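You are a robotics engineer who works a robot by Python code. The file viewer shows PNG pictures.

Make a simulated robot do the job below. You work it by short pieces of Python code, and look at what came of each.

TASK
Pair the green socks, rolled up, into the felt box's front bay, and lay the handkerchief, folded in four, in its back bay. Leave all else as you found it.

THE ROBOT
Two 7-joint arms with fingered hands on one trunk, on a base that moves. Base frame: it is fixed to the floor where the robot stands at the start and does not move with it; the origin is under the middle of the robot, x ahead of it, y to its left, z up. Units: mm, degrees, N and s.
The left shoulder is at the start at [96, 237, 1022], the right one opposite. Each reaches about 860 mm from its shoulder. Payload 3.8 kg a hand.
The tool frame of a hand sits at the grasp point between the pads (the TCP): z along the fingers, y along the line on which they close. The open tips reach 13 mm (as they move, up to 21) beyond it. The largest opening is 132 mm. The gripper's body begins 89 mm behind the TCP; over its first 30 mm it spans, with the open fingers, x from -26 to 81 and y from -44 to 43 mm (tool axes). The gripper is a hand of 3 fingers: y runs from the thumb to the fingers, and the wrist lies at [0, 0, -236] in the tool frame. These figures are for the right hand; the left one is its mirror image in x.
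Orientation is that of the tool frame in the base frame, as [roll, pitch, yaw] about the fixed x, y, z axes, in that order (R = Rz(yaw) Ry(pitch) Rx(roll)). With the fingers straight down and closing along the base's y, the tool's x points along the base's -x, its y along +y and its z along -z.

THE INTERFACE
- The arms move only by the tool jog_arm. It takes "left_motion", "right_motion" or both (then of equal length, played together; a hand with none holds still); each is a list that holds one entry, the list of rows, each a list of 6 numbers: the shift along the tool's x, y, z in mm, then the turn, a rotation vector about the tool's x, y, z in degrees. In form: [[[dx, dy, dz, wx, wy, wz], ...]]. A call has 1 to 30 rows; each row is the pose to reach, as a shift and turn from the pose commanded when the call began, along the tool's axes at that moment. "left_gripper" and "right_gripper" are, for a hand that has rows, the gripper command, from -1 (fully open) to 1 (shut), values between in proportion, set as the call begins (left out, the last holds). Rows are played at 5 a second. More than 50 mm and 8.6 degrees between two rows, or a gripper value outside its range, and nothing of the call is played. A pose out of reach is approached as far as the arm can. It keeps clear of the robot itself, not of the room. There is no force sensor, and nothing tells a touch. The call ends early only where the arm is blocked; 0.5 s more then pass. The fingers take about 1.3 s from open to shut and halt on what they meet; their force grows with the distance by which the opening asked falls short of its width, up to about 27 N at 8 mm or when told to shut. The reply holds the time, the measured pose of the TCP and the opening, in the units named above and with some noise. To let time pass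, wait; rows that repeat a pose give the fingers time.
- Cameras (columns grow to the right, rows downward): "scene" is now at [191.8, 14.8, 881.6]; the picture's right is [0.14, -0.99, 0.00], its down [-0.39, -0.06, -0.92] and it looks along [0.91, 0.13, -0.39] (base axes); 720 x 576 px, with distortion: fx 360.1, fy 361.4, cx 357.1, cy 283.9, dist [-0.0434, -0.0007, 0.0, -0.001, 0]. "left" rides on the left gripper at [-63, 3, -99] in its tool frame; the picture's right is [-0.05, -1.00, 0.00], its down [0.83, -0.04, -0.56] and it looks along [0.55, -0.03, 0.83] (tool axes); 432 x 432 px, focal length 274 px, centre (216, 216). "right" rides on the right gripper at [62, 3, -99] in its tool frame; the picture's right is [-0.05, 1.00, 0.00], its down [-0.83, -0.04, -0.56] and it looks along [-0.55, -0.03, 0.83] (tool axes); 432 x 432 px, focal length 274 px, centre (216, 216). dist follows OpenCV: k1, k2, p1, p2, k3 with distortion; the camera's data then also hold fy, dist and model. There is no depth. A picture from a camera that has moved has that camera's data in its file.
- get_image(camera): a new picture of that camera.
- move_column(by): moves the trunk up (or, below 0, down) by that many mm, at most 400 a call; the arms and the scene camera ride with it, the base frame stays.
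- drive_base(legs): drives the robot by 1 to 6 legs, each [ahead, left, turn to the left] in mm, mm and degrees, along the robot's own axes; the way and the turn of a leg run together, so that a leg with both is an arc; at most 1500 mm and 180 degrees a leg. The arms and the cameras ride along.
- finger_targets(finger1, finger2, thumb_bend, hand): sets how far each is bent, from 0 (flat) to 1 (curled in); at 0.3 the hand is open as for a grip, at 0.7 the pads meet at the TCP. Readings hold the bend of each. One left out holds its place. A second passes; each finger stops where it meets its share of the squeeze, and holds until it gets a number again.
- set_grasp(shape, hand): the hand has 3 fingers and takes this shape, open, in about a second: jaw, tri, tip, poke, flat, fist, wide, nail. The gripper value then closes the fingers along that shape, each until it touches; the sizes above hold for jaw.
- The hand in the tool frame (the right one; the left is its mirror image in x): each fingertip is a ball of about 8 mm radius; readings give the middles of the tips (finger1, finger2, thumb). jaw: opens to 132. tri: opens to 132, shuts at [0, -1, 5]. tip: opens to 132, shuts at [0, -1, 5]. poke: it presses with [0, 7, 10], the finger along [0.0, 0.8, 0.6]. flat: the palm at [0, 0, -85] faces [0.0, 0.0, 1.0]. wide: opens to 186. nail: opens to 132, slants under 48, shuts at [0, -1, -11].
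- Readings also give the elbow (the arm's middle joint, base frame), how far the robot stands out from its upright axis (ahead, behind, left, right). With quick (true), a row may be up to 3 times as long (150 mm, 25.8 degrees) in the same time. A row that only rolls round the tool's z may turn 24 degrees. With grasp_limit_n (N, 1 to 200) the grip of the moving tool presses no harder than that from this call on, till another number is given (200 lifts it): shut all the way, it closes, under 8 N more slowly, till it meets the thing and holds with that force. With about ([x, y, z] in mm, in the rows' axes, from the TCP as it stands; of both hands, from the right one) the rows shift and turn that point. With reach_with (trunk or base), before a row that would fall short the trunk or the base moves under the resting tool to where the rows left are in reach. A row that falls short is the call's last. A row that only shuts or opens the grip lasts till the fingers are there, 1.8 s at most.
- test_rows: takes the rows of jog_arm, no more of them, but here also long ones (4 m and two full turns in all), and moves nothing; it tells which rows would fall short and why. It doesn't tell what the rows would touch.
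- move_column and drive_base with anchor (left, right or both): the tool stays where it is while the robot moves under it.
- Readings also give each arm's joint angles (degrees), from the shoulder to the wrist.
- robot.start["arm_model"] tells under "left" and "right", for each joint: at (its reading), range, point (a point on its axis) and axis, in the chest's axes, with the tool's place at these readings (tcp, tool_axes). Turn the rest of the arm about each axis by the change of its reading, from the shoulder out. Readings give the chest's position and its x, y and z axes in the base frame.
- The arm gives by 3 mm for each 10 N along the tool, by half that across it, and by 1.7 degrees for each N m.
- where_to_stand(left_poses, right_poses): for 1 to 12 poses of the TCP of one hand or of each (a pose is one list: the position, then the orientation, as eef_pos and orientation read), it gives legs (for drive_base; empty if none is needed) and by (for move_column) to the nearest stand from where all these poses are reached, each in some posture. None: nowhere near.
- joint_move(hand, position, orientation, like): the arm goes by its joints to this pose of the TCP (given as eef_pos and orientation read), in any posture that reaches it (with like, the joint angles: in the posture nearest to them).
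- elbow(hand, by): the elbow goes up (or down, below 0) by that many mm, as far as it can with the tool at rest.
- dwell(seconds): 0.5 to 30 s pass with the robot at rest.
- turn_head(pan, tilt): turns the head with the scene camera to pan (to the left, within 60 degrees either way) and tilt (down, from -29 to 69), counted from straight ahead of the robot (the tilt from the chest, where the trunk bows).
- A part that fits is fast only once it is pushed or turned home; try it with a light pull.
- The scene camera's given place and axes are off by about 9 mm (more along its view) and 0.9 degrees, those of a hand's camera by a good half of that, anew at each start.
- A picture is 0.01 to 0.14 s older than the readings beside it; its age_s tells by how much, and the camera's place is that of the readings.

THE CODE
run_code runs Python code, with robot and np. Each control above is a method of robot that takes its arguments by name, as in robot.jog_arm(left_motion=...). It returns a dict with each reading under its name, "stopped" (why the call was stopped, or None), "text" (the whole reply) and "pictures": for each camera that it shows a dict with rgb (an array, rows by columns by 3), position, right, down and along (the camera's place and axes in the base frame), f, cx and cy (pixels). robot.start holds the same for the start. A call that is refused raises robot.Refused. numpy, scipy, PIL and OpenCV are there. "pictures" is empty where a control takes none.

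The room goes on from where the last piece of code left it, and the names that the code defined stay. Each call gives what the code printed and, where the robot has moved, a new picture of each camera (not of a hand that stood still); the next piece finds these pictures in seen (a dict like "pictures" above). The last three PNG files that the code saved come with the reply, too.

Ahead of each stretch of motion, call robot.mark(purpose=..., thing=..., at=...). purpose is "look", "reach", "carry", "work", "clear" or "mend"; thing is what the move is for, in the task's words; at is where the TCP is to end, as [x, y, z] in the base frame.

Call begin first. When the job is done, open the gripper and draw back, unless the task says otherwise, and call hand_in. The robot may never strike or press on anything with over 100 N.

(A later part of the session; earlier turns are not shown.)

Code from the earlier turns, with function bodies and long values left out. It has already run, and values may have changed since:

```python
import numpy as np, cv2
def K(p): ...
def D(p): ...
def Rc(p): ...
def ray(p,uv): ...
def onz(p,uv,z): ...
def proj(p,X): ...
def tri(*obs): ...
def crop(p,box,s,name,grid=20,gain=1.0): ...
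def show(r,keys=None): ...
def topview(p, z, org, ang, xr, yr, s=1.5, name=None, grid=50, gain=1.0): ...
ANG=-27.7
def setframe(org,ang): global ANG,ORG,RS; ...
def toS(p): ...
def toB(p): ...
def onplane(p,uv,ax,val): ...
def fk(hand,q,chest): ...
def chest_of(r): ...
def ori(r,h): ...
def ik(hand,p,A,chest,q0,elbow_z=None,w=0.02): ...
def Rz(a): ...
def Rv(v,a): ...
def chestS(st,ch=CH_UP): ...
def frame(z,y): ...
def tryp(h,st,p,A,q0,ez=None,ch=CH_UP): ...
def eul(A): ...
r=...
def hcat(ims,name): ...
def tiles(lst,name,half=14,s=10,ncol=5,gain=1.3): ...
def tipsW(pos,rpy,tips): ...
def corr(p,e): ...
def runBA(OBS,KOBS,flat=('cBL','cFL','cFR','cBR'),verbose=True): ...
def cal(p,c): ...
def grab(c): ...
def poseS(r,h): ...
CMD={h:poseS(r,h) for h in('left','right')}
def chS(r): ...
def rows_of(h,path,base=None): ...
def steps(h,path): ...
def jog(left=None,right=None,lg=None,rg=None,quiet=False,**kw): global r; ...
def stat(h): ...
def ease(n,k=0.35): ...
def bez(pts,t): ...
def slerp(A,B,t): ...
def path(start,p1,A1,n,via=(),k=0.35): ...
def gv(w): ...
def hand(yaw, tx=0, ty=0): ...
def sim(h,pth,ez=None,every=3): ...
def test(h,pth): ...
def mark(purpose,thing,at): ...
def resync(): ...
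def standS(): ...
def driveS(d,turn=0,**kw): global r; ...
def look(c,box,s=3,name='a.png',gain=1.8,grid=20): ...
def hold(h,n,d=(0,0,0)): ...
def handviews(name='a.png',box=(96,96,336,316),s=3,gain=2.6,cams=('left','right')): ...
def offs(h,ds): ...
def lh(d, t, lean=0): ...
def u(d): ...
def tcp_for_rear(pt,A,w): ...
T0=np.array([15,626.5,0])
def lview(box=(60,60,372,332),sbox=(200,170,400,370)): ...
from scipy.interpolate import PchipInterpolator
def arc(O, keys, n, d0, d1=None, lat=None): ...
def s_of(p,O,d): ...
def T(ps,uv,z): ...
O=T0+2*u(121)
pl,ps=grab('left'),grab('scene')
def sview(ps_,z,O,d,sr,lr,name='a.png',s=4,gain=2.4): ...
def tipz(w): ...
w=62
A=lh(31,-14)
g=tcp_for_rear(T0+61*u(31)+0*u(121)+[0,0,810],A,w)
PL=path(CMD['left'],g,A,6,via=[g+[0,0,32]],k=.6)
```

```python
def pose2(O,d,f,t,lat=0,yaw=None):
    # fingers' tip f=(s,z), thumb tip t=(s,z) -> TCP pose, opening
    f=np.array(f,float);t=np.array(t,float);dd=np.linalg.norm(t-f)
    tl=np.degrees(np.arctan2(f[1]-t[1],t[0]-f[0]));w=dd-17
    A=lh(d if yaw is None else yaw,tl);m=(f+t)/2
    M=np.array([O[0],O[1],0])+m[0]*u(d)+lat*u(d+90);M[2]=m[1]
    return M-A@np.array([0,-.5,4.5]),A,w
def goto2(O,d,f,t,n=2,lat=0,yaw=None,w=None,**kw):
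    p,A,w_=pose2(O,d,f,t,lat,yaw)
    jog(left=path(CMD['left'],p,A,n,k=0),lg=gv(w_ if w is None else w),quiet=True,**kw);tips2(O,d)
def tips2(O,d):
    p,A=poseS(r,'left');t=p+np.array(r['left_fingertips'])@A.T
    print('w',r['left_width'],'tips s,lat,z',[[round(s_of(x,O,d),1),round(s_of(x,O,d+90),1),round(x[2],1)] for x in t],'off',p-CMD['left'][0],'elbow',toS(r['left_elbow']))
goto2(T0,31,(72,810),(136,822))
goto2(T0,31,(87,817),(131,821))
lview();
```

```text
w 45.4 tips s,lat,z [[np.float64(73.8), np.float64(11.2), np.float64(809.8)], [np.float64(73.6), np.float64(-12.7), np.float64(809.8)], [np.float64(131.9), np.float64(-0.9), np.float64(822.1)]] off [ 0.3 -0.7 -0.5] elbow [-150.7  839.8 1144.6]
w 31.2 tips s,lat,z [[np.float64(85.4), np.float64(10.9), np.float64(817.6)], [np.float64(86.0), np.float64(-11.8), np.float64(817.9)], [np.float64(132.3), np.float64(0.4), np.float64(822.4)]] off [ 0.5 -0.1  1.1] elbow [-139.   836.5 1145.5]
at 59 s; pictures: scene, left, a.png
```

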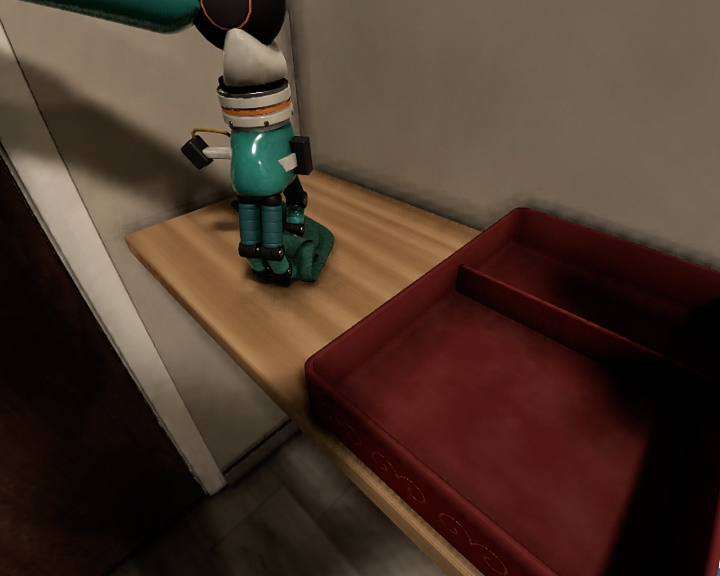

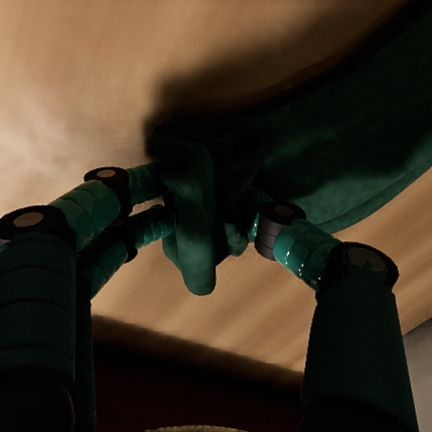

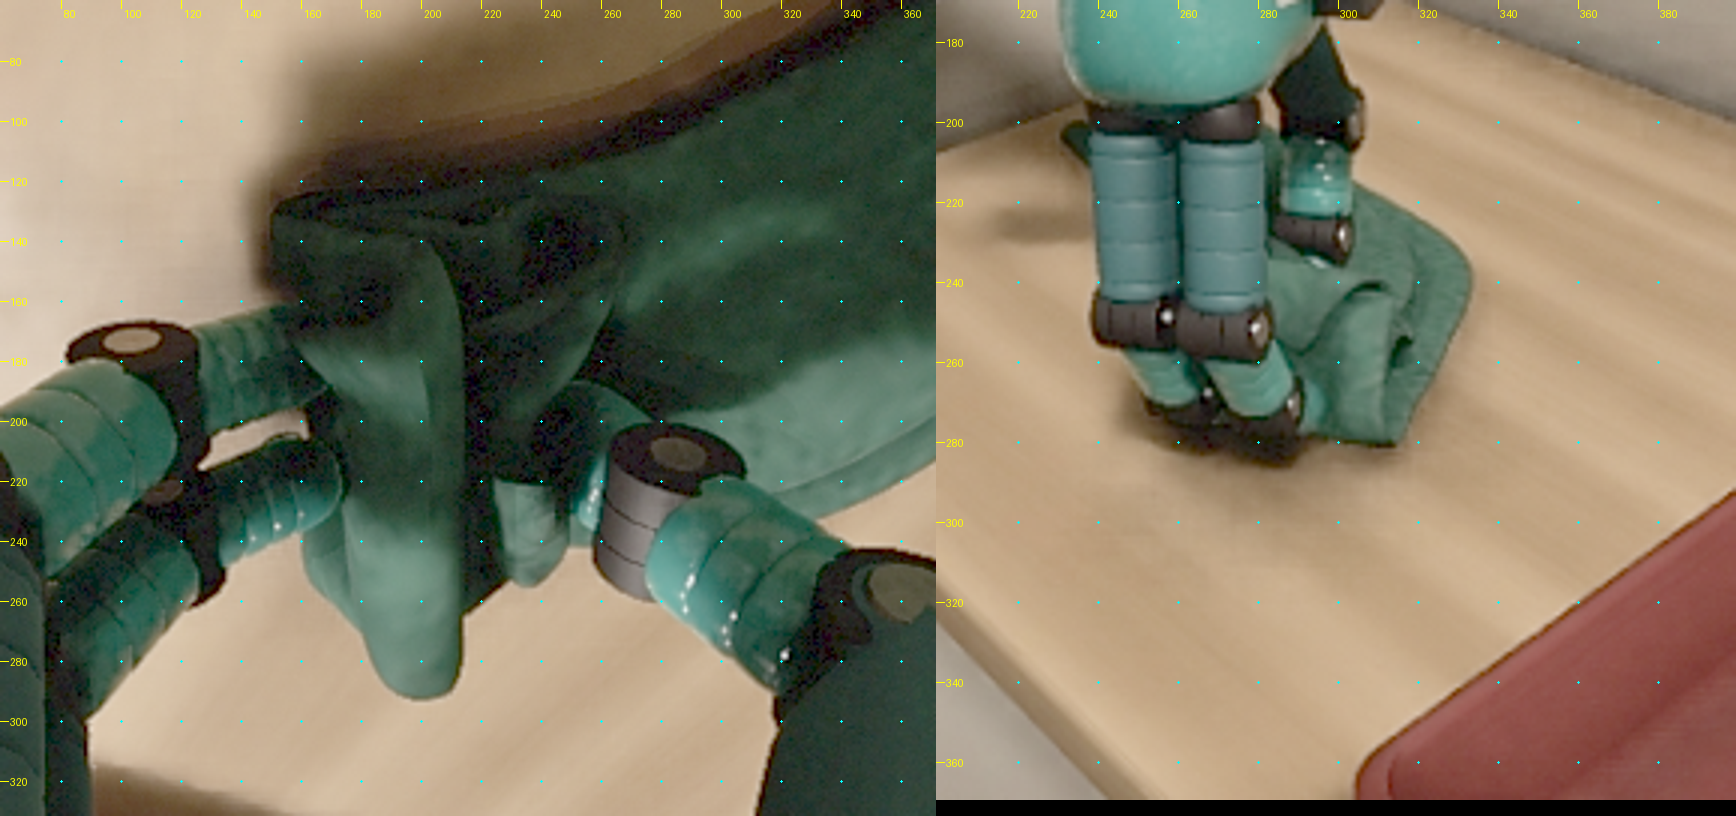

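```python
def path2(O,d,keys,n,w,k=.3):
    # keys: (thumb s, thumb z, tilt[, lat, yaw]) for the thumb's tip at opening w; starts from the present pose
    def tcp(kk):
        A=lh(kk[4],kk[2]);M=np.array([O[0],O[1],0])+kk[0]*u(d)+kk[3]*u(d+90);M[2]=kk[1]
        return M-A@np.array([0,-(w/2+8.5),4.]),A
    return _path(O,d,keys,n,tcp,np.array([0,-(w/2+8.5),4.]),k)
def pathF(O,d,keys,n,w,k=.3):
    # the same for the middle of the two fingertips
    off=np.array([0,w/2+8,5.])
    def tcp(kk):
        A=lh(kk[4],kk[2]);M=np.array([O[0],O[1],0])+kk[0]*u(d)+kk[3]*u(d+90);M[2]=kk[1]
        return M-A@off,A
    return _path(O,d,keys,n,tcp,off,k)
def tilt_yaw(A):
    x=A[:,0];yaw=np.degrees(np.arctan2(x[1],x[0]))+90;return np.degrees(np.arctan2(-A[:,2]@u(yaw),-A[2,2])),yaw
def _path(O,d,keys,n,tcp,off,k):
    p,A=CMD['left'];t=p+A@off;tl,yw=tilt_yaw(A)
    ks=[[s_of(t,O,d),t[2],tl,s_of(t,O,d+90),yw]]
    for kk in keys: ks.append(list(kk)+ks[-1][len(kk):])
    ks=np.array(ks,float);c=np.concatenate([[0],np.cumsum(np.linalg.norm(np.diff(ks,axis=0),axis=1))]);c/=c[-1]
    f=PchipInterpolator(c,ks);return [tcp(f(t)) for t in ease(n,k)]
print(tilt_yaw(CMD['left'][1]))
mark('mend','roll up the green socks',T0+75*u(31)+[0,0,850])
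w=42
PL=path2(T0,31,[(140,842,-10),(125,862,-20),(100,862,-30)],7,w);print(steps('left',PL))
jog(left=PL,lg=gv(w),quiet=True);tips2(T0,31)
pl,ps=lview();
```

```text
(np.float64(-5.194428907734806), np.float64(30.999999999999993))
[10.5  4.8]
w 41.4 tips s,lat,z [[np.float64(47.0), np.float64(11.1), np.float64(829.9)], [np.float64(47.6), np.float64(-13.8), np.float64(828.7)], [np.float64(98.5), np.float64(-1.5), np.float64(860.2)]] off [-1.  -2.3 -1.6] elbow [-169.1  848.7 1140. ]
at 61 s; pictures: scene, left, a.png
```

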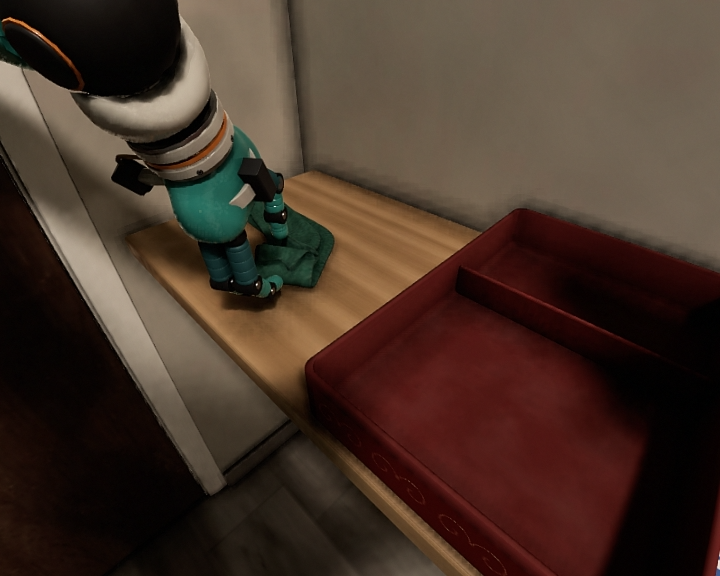

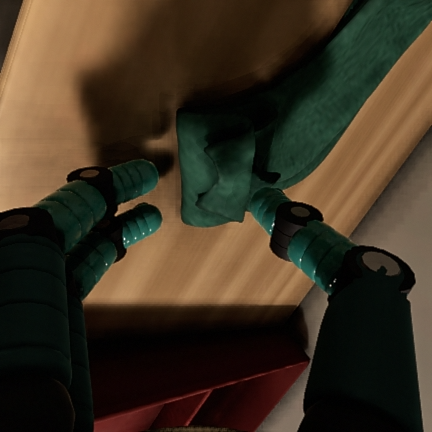

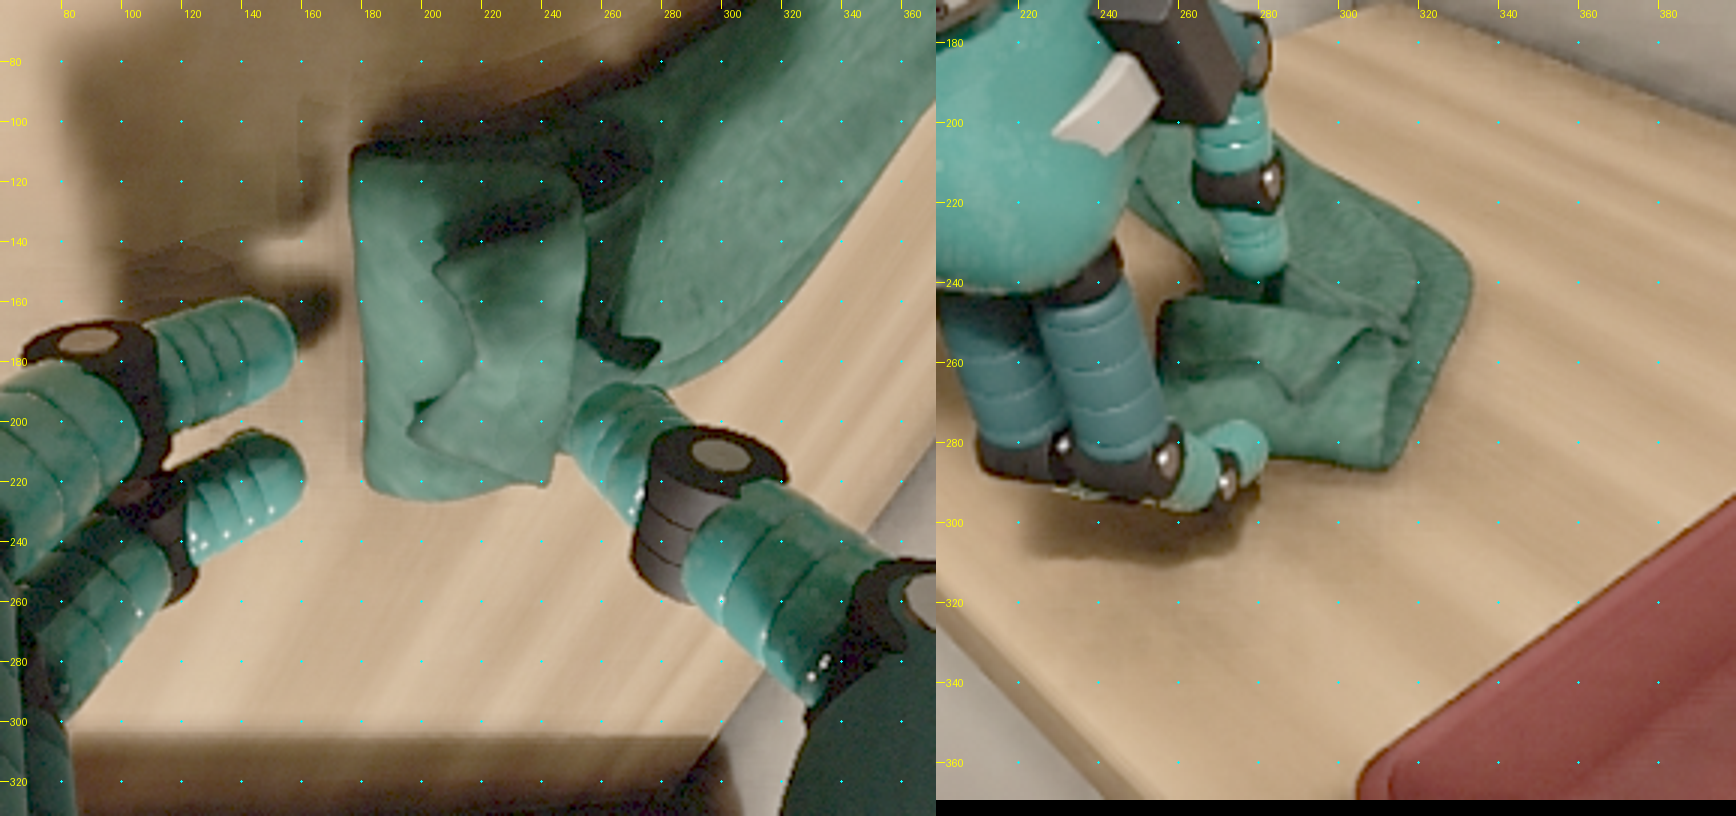

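```python
def tr(a,b,O=T0,d=31):
    X,e=tri((ps,a),(pl,b));X=toS(X);print('s,lat,z',round(s_of(X,O,d),1),round(s_of(X,O,d+90),1),round(X[2],1),'XY',X[:2],e)
tr((257,245),(250,128));tr((309,252),(243,221));tr((289,270),(195,204));tr((312,286),(183,220));tr((317,255),(247,212))
crop(pl,(160,80,300,240),6,'a.png',gain=3);
```

```text
s,lat,z 101.1 30.7 839.1 XY [ 85.8 704.9] [0.4, 0.4]
s,lat,z 108.1 -28.2 833.8 XY [122.2 658. ] [0.1, 0.1]
s,lat,z 80.1 -13.9 825.3 XY [ 90.8 655.9] [1.1, 1.1]
s,lat,z 81.7 -37.4 806.1 XY [104.3 636.5] [1.4, 1.4]
s,lat,z 120.7 -32.3 822.0 XY [135.1 661. ] [0.2, 0.2]
at 61 s; pictures: a.png
```

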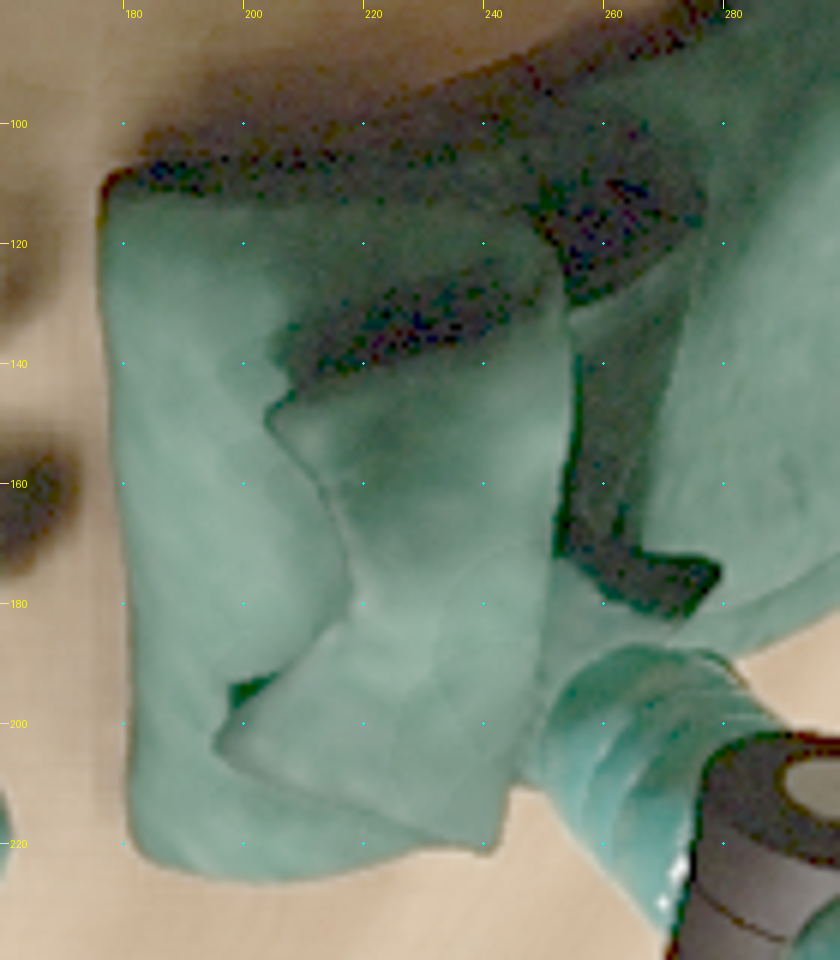

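```python
mark('work','roll up the green socks',T0+100*u(31)+[0,0,822])
PL=path2(T0,31,[(98,845,-28,0),(110,836,-23,0),(126,826,-15.5,0)],6,w);print(steps('left',PL))
jog(left=PL,quiet=True);tips2(T0,31)
pl,ps=lview();
```

```text
[9.1 3.6]
w 41.7 tips s,lat,z [[np.float64(69.3), np.float64(12.1), np.float64(808.9)], [np.float64(70.4), np.float64(-12.4), np.float64(809.5)], [np.float64(126.9), np.float64(-0.3), np.float64(825.2)]] off [ 0.5 -0.1 -0.4] elbow [-157.6  842.3 1149.6]
at 63 s; pictures: scene, left, a.png
```

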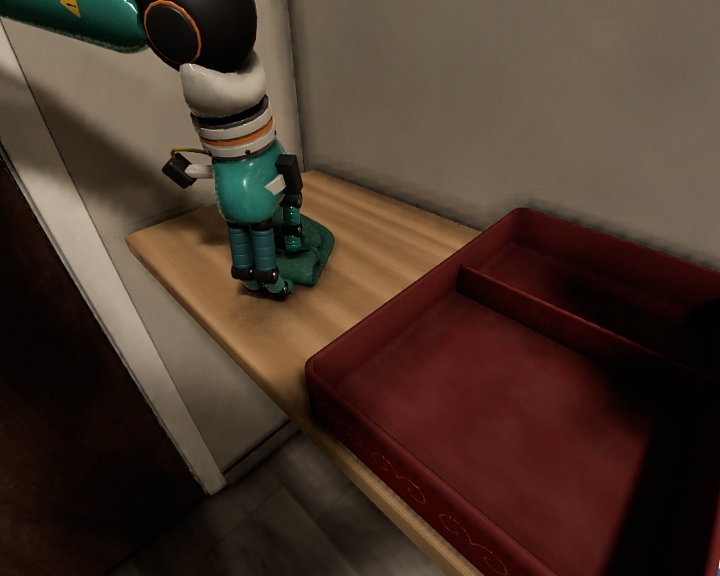

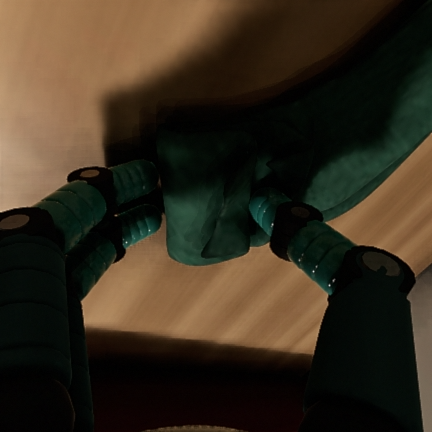

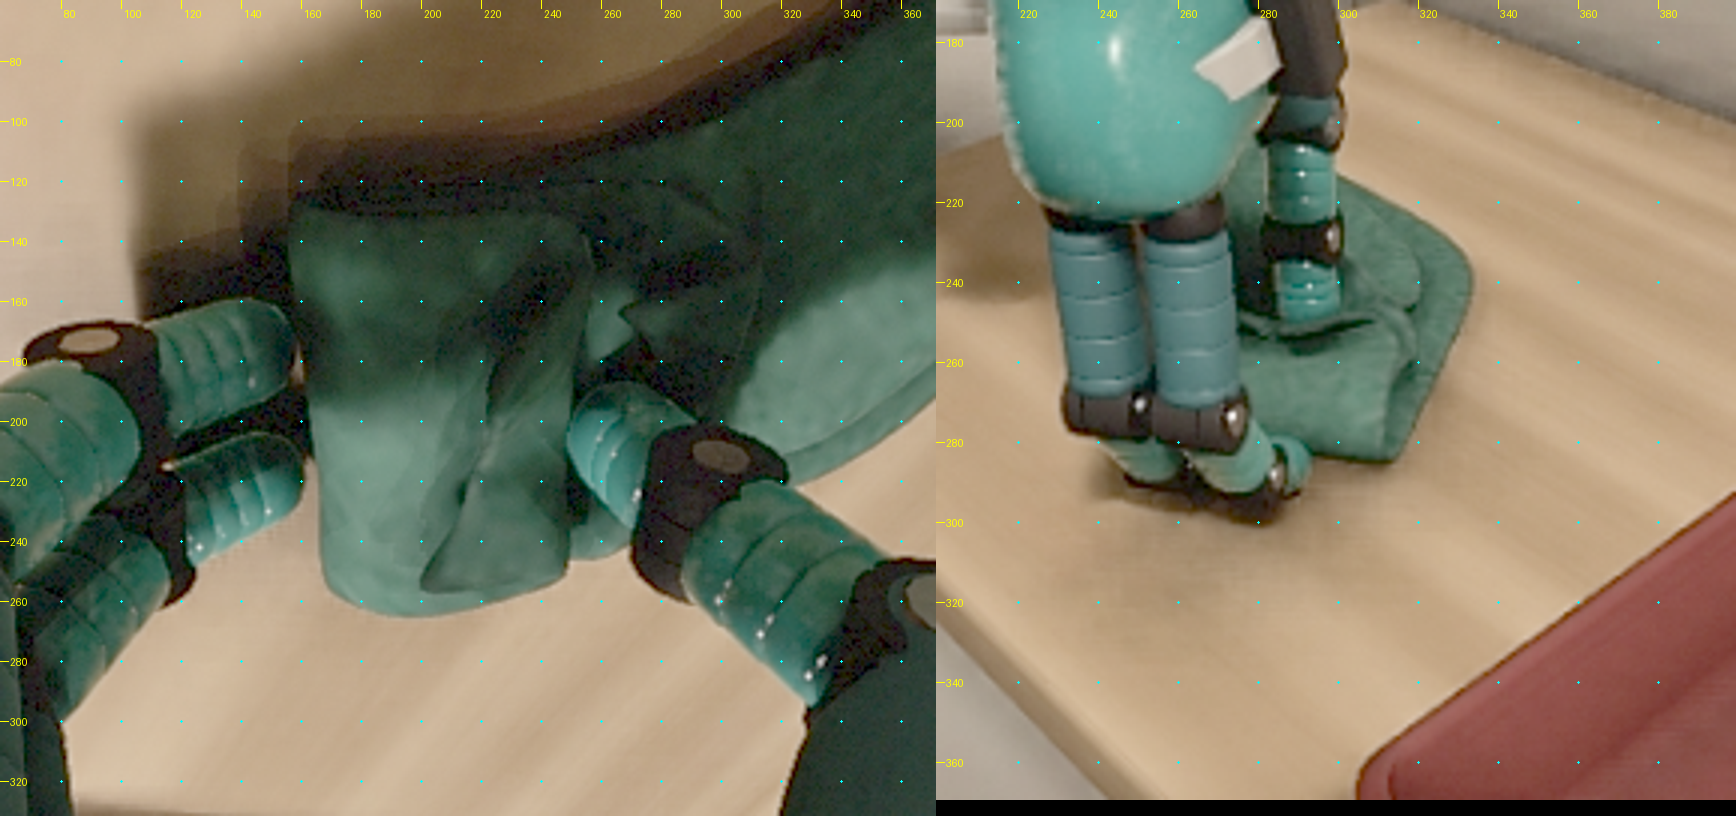

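```python
goto2(T0,31,(85,811),(128,823))
goto2(T0,31,(101,819),(128,823),w=8)
pl,ps=lview();
```

```text
w 24.8 tips s,lat,z [[np.float64(89.9), np.float64(9.5), np.float64(811.5)], [np.float64(88.9), np.float64(-13.6), np.float64(810.9)], [np.float64(121.8), np.float64(-1.3), np.float64(822.1)]] off [ 1.5 -0.8 -1.5] elbow [-152.2  841.3 1146.7]
w 12.8 tips s,lat,z [[np.float64(104.1), np.float64(11.4), np.float64(819.8)], [np.float64(103.3), np.float64(-12.6), np.float64(819.4)], [np.float64(123.9), np.float64(-0.6), np.float64(824.6)]] off [ 1.3 -0.4 -1.4] elbow [-142.8  838.6 1152.2]
at 65 s; pictures: scene, left, a.png
```

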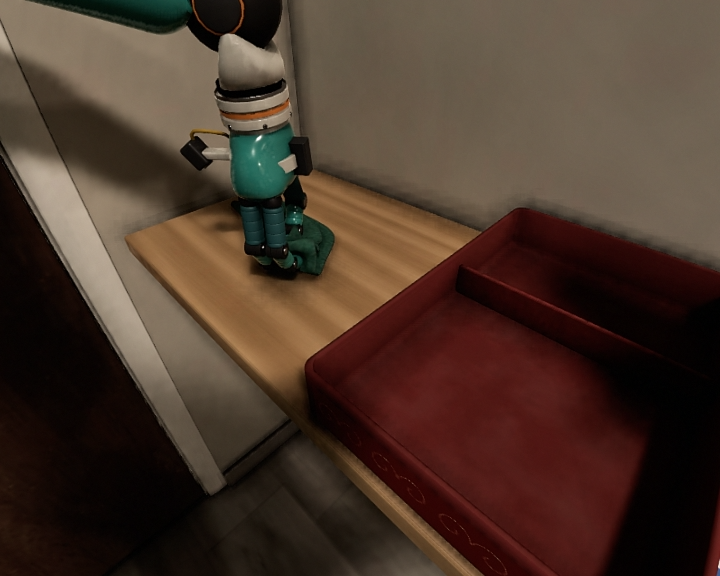

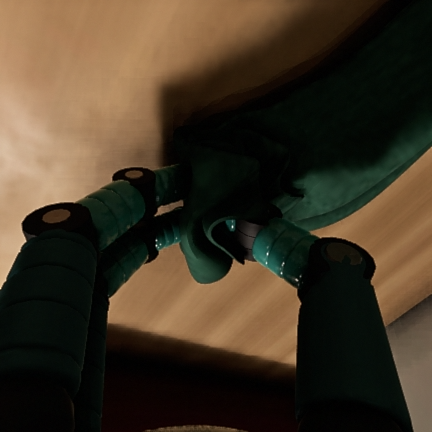

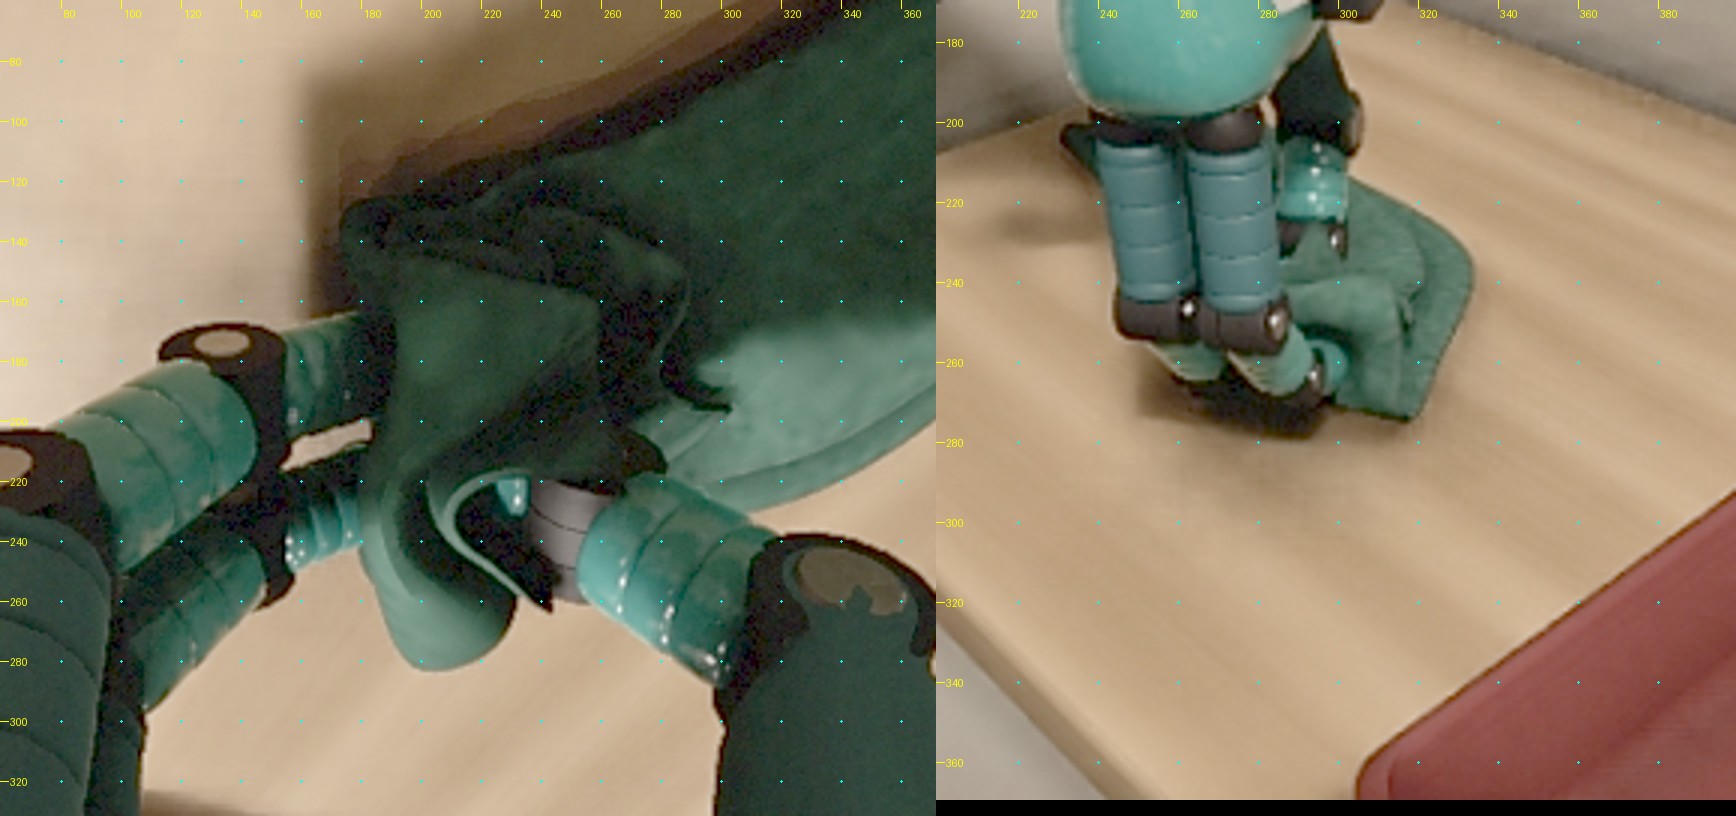

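```python
driveS((42,0),anchor='left');tips2(T0,31)
w=10
PL=path2(T0,31,[(127,830,5,0,34),(137,833,24,3,40),(149,829,40,7,46),(157,824,47,11,50)],10,w);print(steps('left',PL))
sim('left',PL,every=9)
t=robot.test_rows(left_motion=[rows_of('left',PL)]);print(t['text'])
if t['text'].startswith('every'):
    jog(left=PL,quiet=True);tips2(T0,31)
pl,ps=lview(sbox=(200,170,400,370));
```

```text
None (array([-212. ,  295.7]), 8.5)
w 6.3 tips s,lat,z [[np.float64(104.0), np.float64(13.8), np.float64(818.7)], [np.float64(102.3), np.float64(-11.8), np.float64(818.0)], [np.float64(125.4), np.float64(1.6), np.float64(821.9)]] off [0. 0. 0.] elbow [-130.2  849.2 1162.1]
[6.3 7.3]
0 [111.9 684.8 829.1] err 0.0 0.0 [  55.4   79.8  -66.8  117.2 -105.7   70.9   76.1] elbow [-124.9  847.8 1164.1]
9 [139.9 712.  836.6] err 0.0 0.0 [ 61.4  54.6 -64.1  44.8 -62.9 107.2  41.6] elbow [ -23.5  776.5 1095.2]
every row is in reach
left fingertips at the last pose, as now bent (base frame): [[853.0, 627.0, 841.0], [862.0, 605.0, 842.0], [872.0, 622.0, 825.0]]
w 4.4 tips s,lat,z [[np.float64(137.3), np.float64(16.4), np.float64(841.3)], [np.float64(144.1), np.float64(-8.3), np.float64(842.2)], [np.float64(155.2), np.float64(9.7), np.float64(825.5)]] off [ 0.4 -1.5  0.6] elbow [ -23.3  776.2 1098.3]
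at 70 s; pictures: scene, right, left, a.png
```

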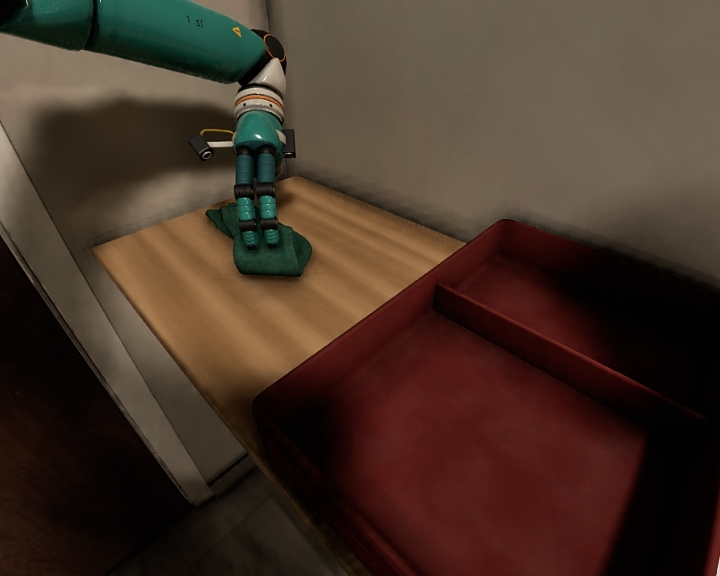

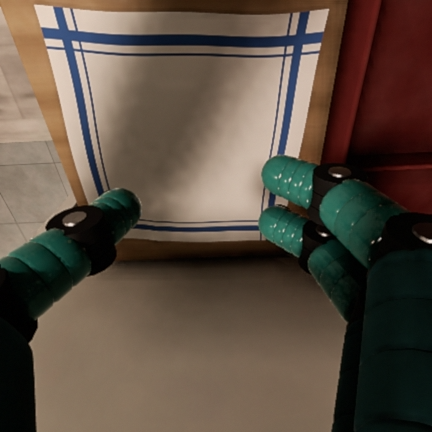

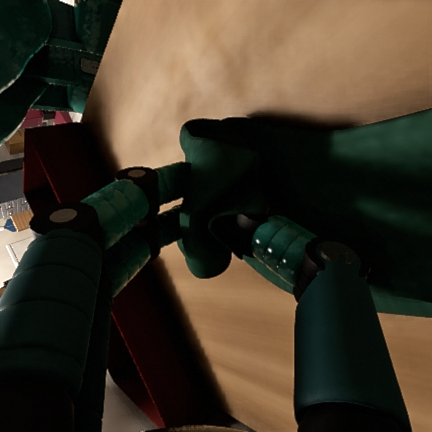

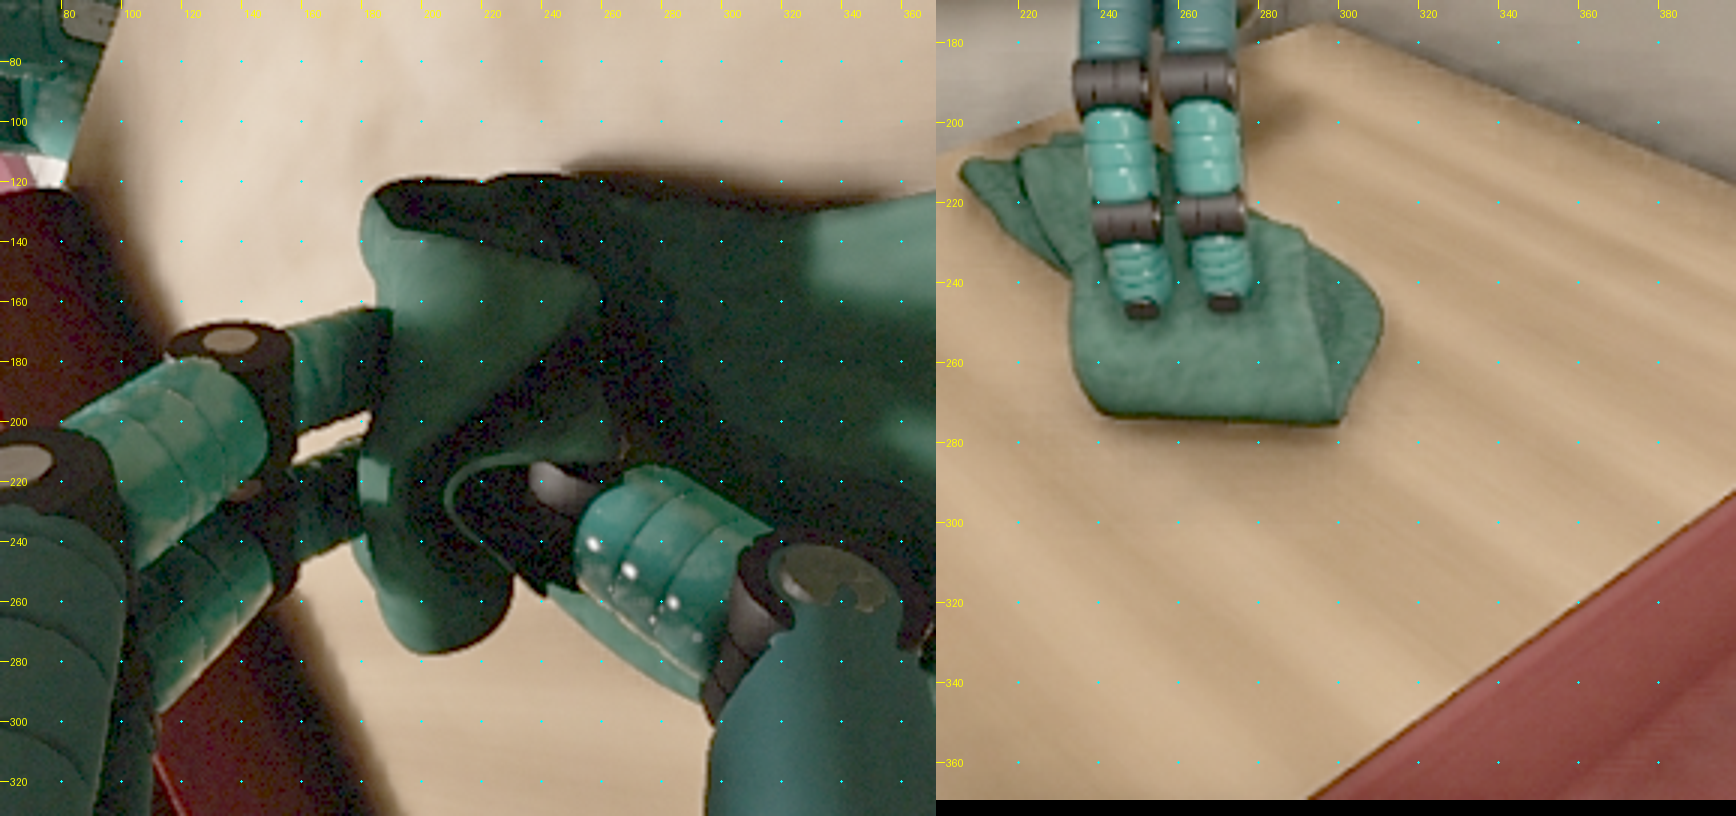

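```python
O2=np.array([140,712,0.]);tips2(O2,55)
w=24
PL=path2(O2,55,[(22,823,42,0,52),(38,834,33,0,55),(46,853,16,0,58),(36,870,-5,0,60),(20,872,-22,0,60)],13,w);print(steps('left',PL))
jog(left=PL,lg=gv(w),quiet=True);tips2(O2,55)
pl,ps=lview(sbox=(180,160,380,360));
```

```text
w 4.4 tips s,lat,z [[np.float64(-9.7), np.float64(12.5), np.float64(841.3)], [np.float64(-13.5), np.float64(-12.8), np.float64(842.2)], [np.float64(4.0), np.float64(-0.9), np.float64(825.5)]] off [ 0.4 -1.5  0.6] elbow [ -23.3  776.2 1098.3]
[7.  7.2]
w 22.9 tips s,lat,z [[np.float64(-17.4), np.float64(6.9), np.float64(855.4)], [np.float64(-15.3), np.float64(-15.8), np.float64(854.4)], [np.float64(21.1), np.float64(-0.1), np.float64(871.2)]] off [ 0.7  0.3 -0.9] elbow [-101.4  842.3 1173.8]
at 73 s; pictures: scene, left, a.png
```

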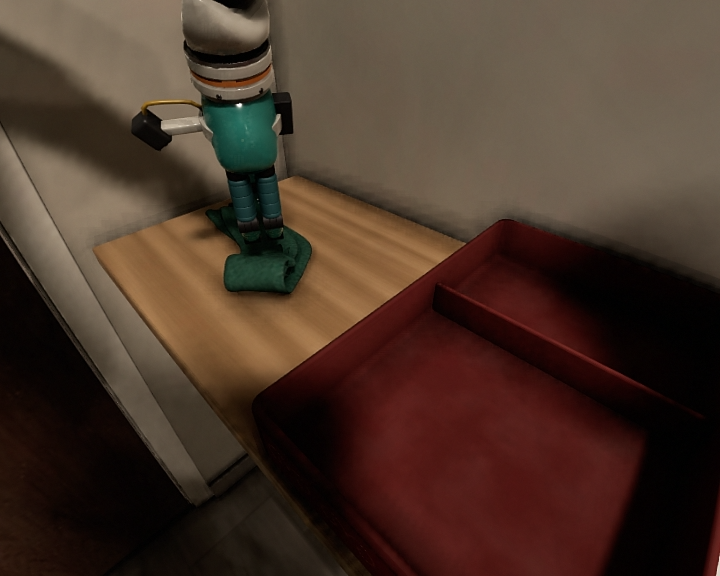

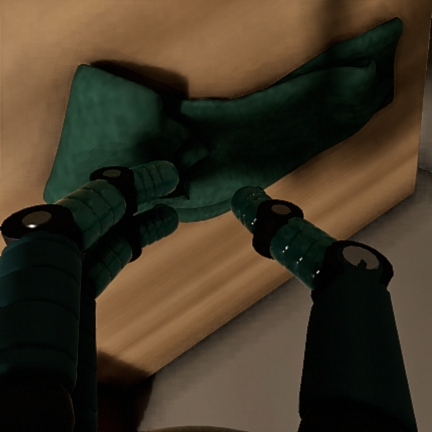

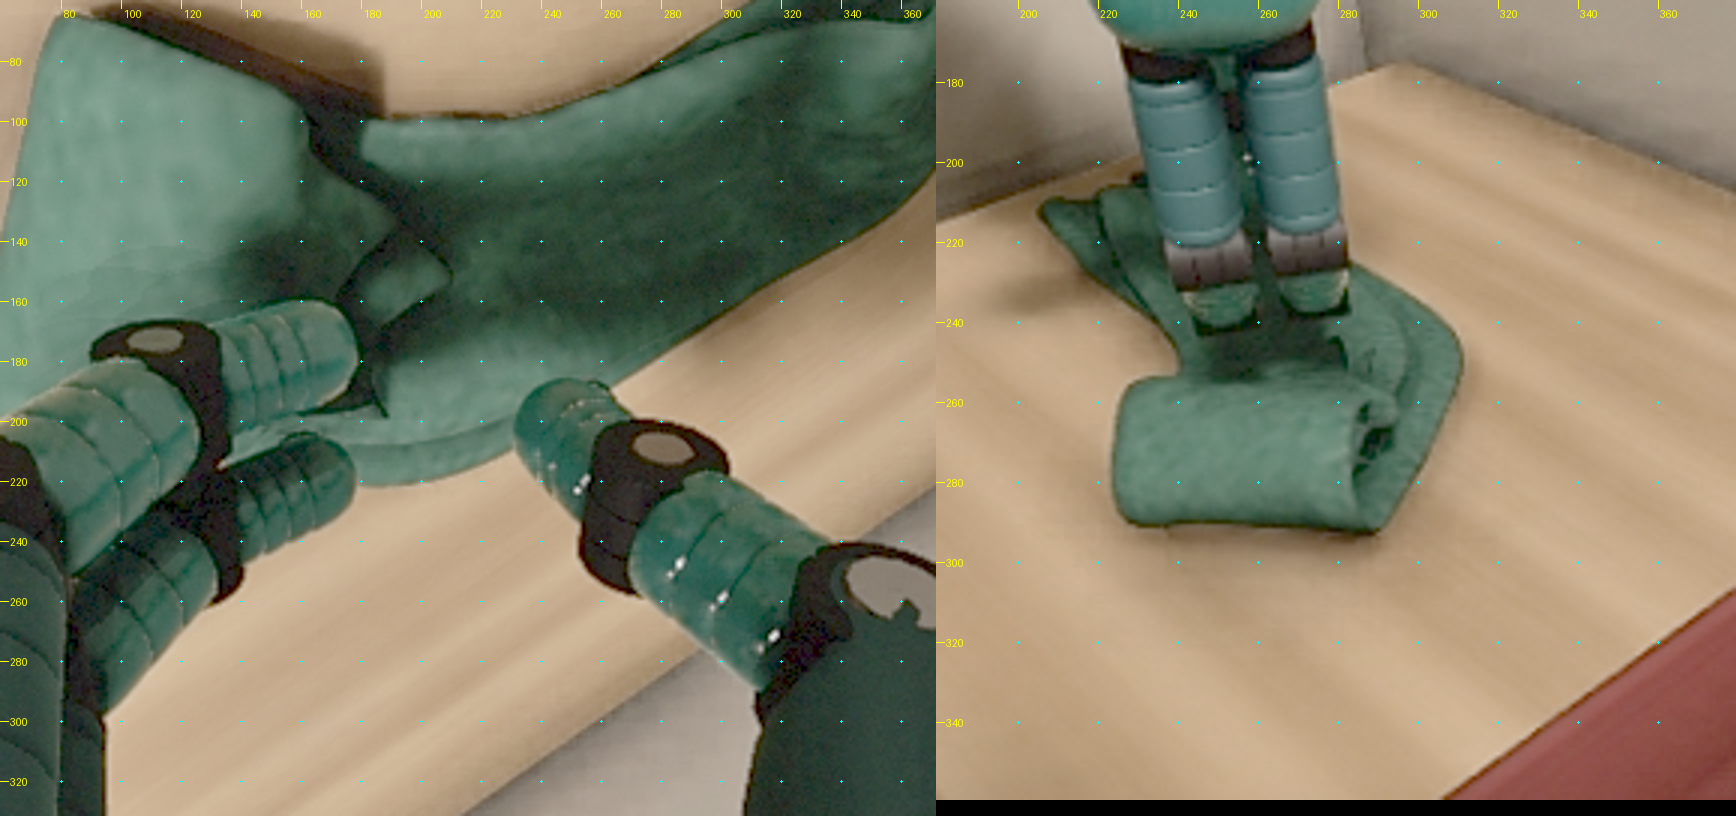

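```python
sview([pl,ps],812,T0,31,(50,300),(-70,150),s=3)
hcat([crop(ps,(200,225,320,305),7,'b.png',gain=2.6),crop(pl,(30,50,230,240),4,'b.png',gain=2.8)],'b.png')
```

```text
at 73 s; pictures: a.png, b.png
```

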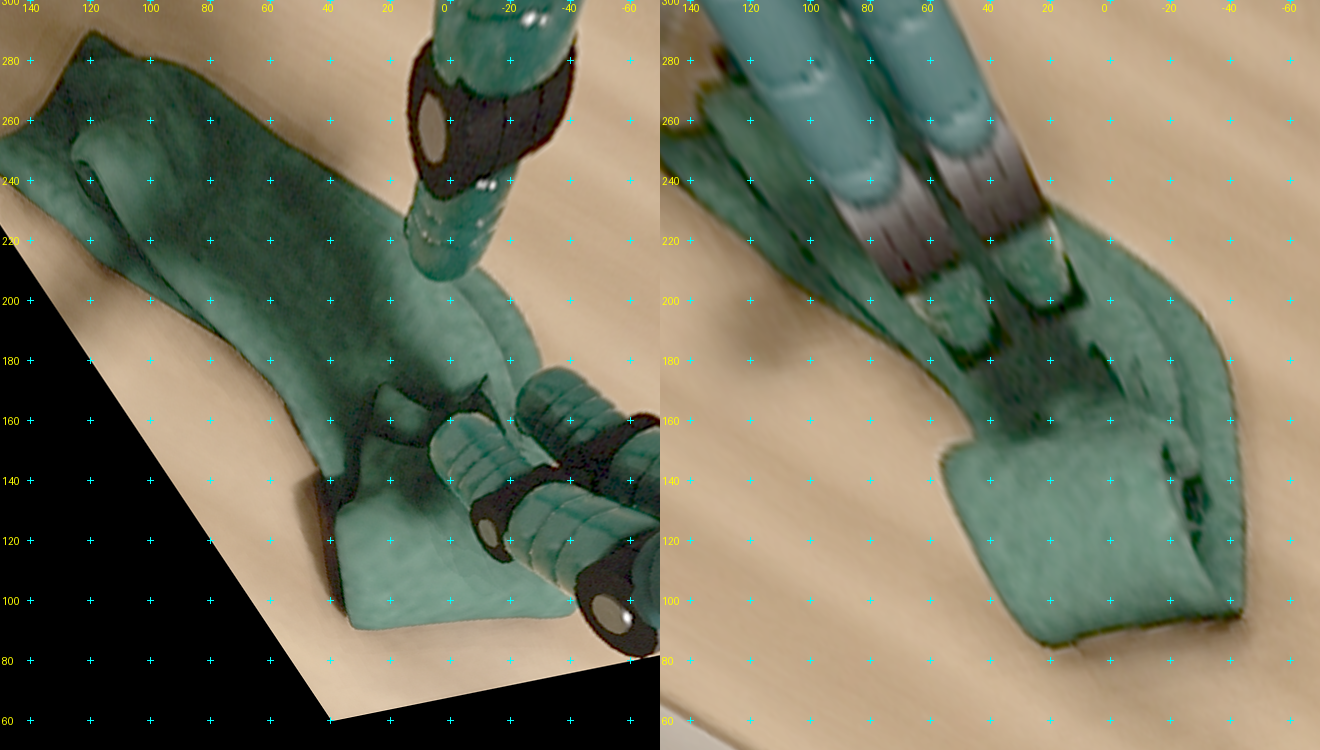

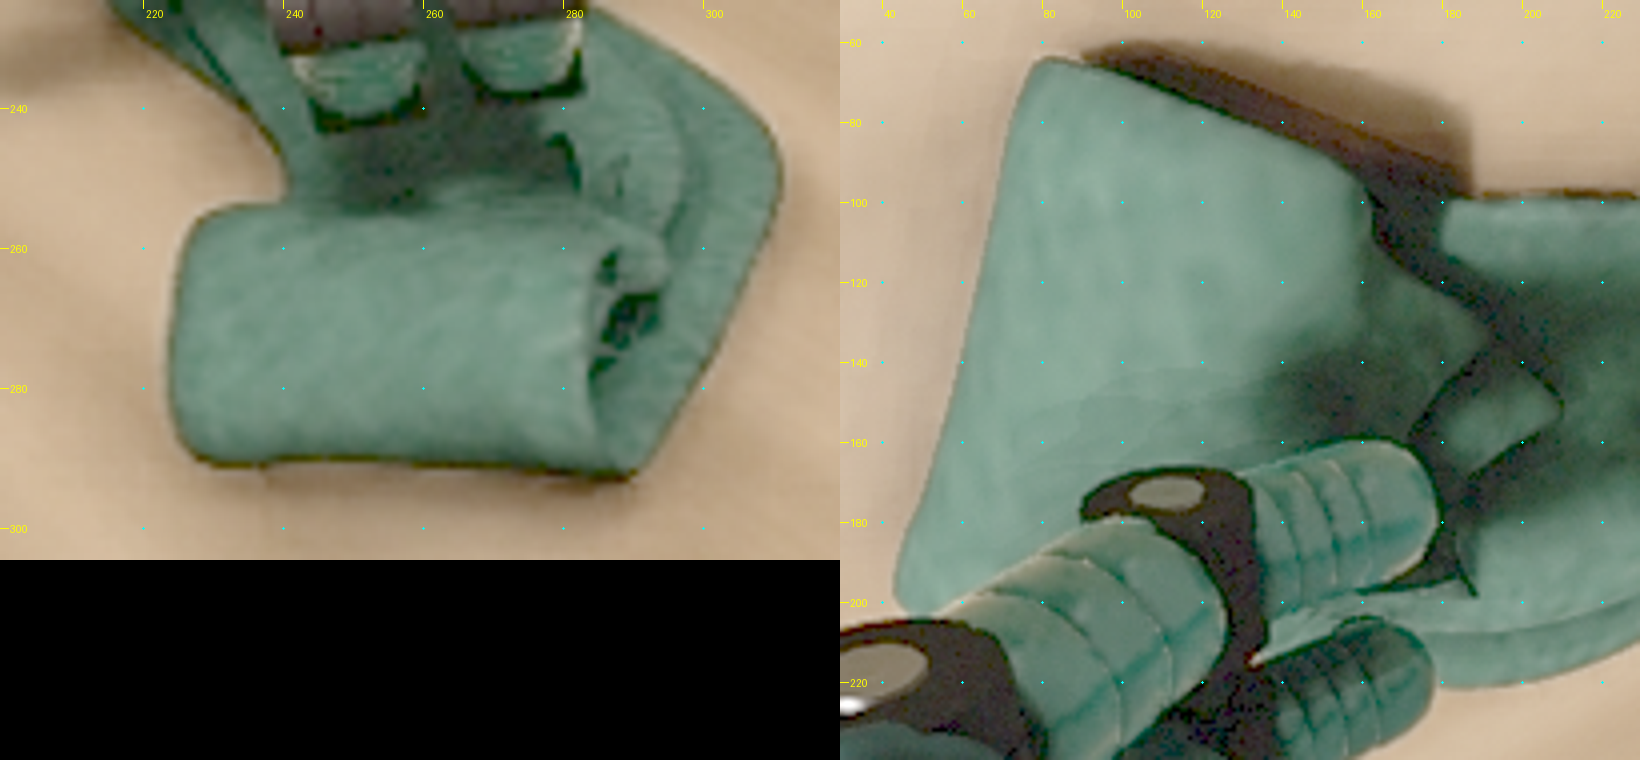

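```python
O3=T0+98*u(31)-3*u(121);print(O3)
w=41
PL=path2(O3,37,[(42,858,-20,0,42),(42,840,-17,0,37),(44,825,-14.5,0,37)],8,w);print(steps('left',PL))
mark('work','roll up the green socks',O3+22*u(37)+[0,0,826])
jog(left=PL,lg=gv(w),quiet=True);tips2(O3,37)
pl,ps=lview(sbox=(180,160,380,360));
```

```text
[100.5 674.4   0. ]
[12.4  4.2]
w 40.4 tips s,lat,z [[np.float64(-13.4), np.float64(10.4), np.float64(808.9)], [np.float64(-11.9), np.float64(-13.5), np.float64(810.9)], [np.float64(43.3), np.float64(-1.6), np.float64(826.7)]] off [-0.3 -2.2  0.5] elbow [-122.9  846.1 1167.9]
at 75 s; pictures: scene, left, a.png
```

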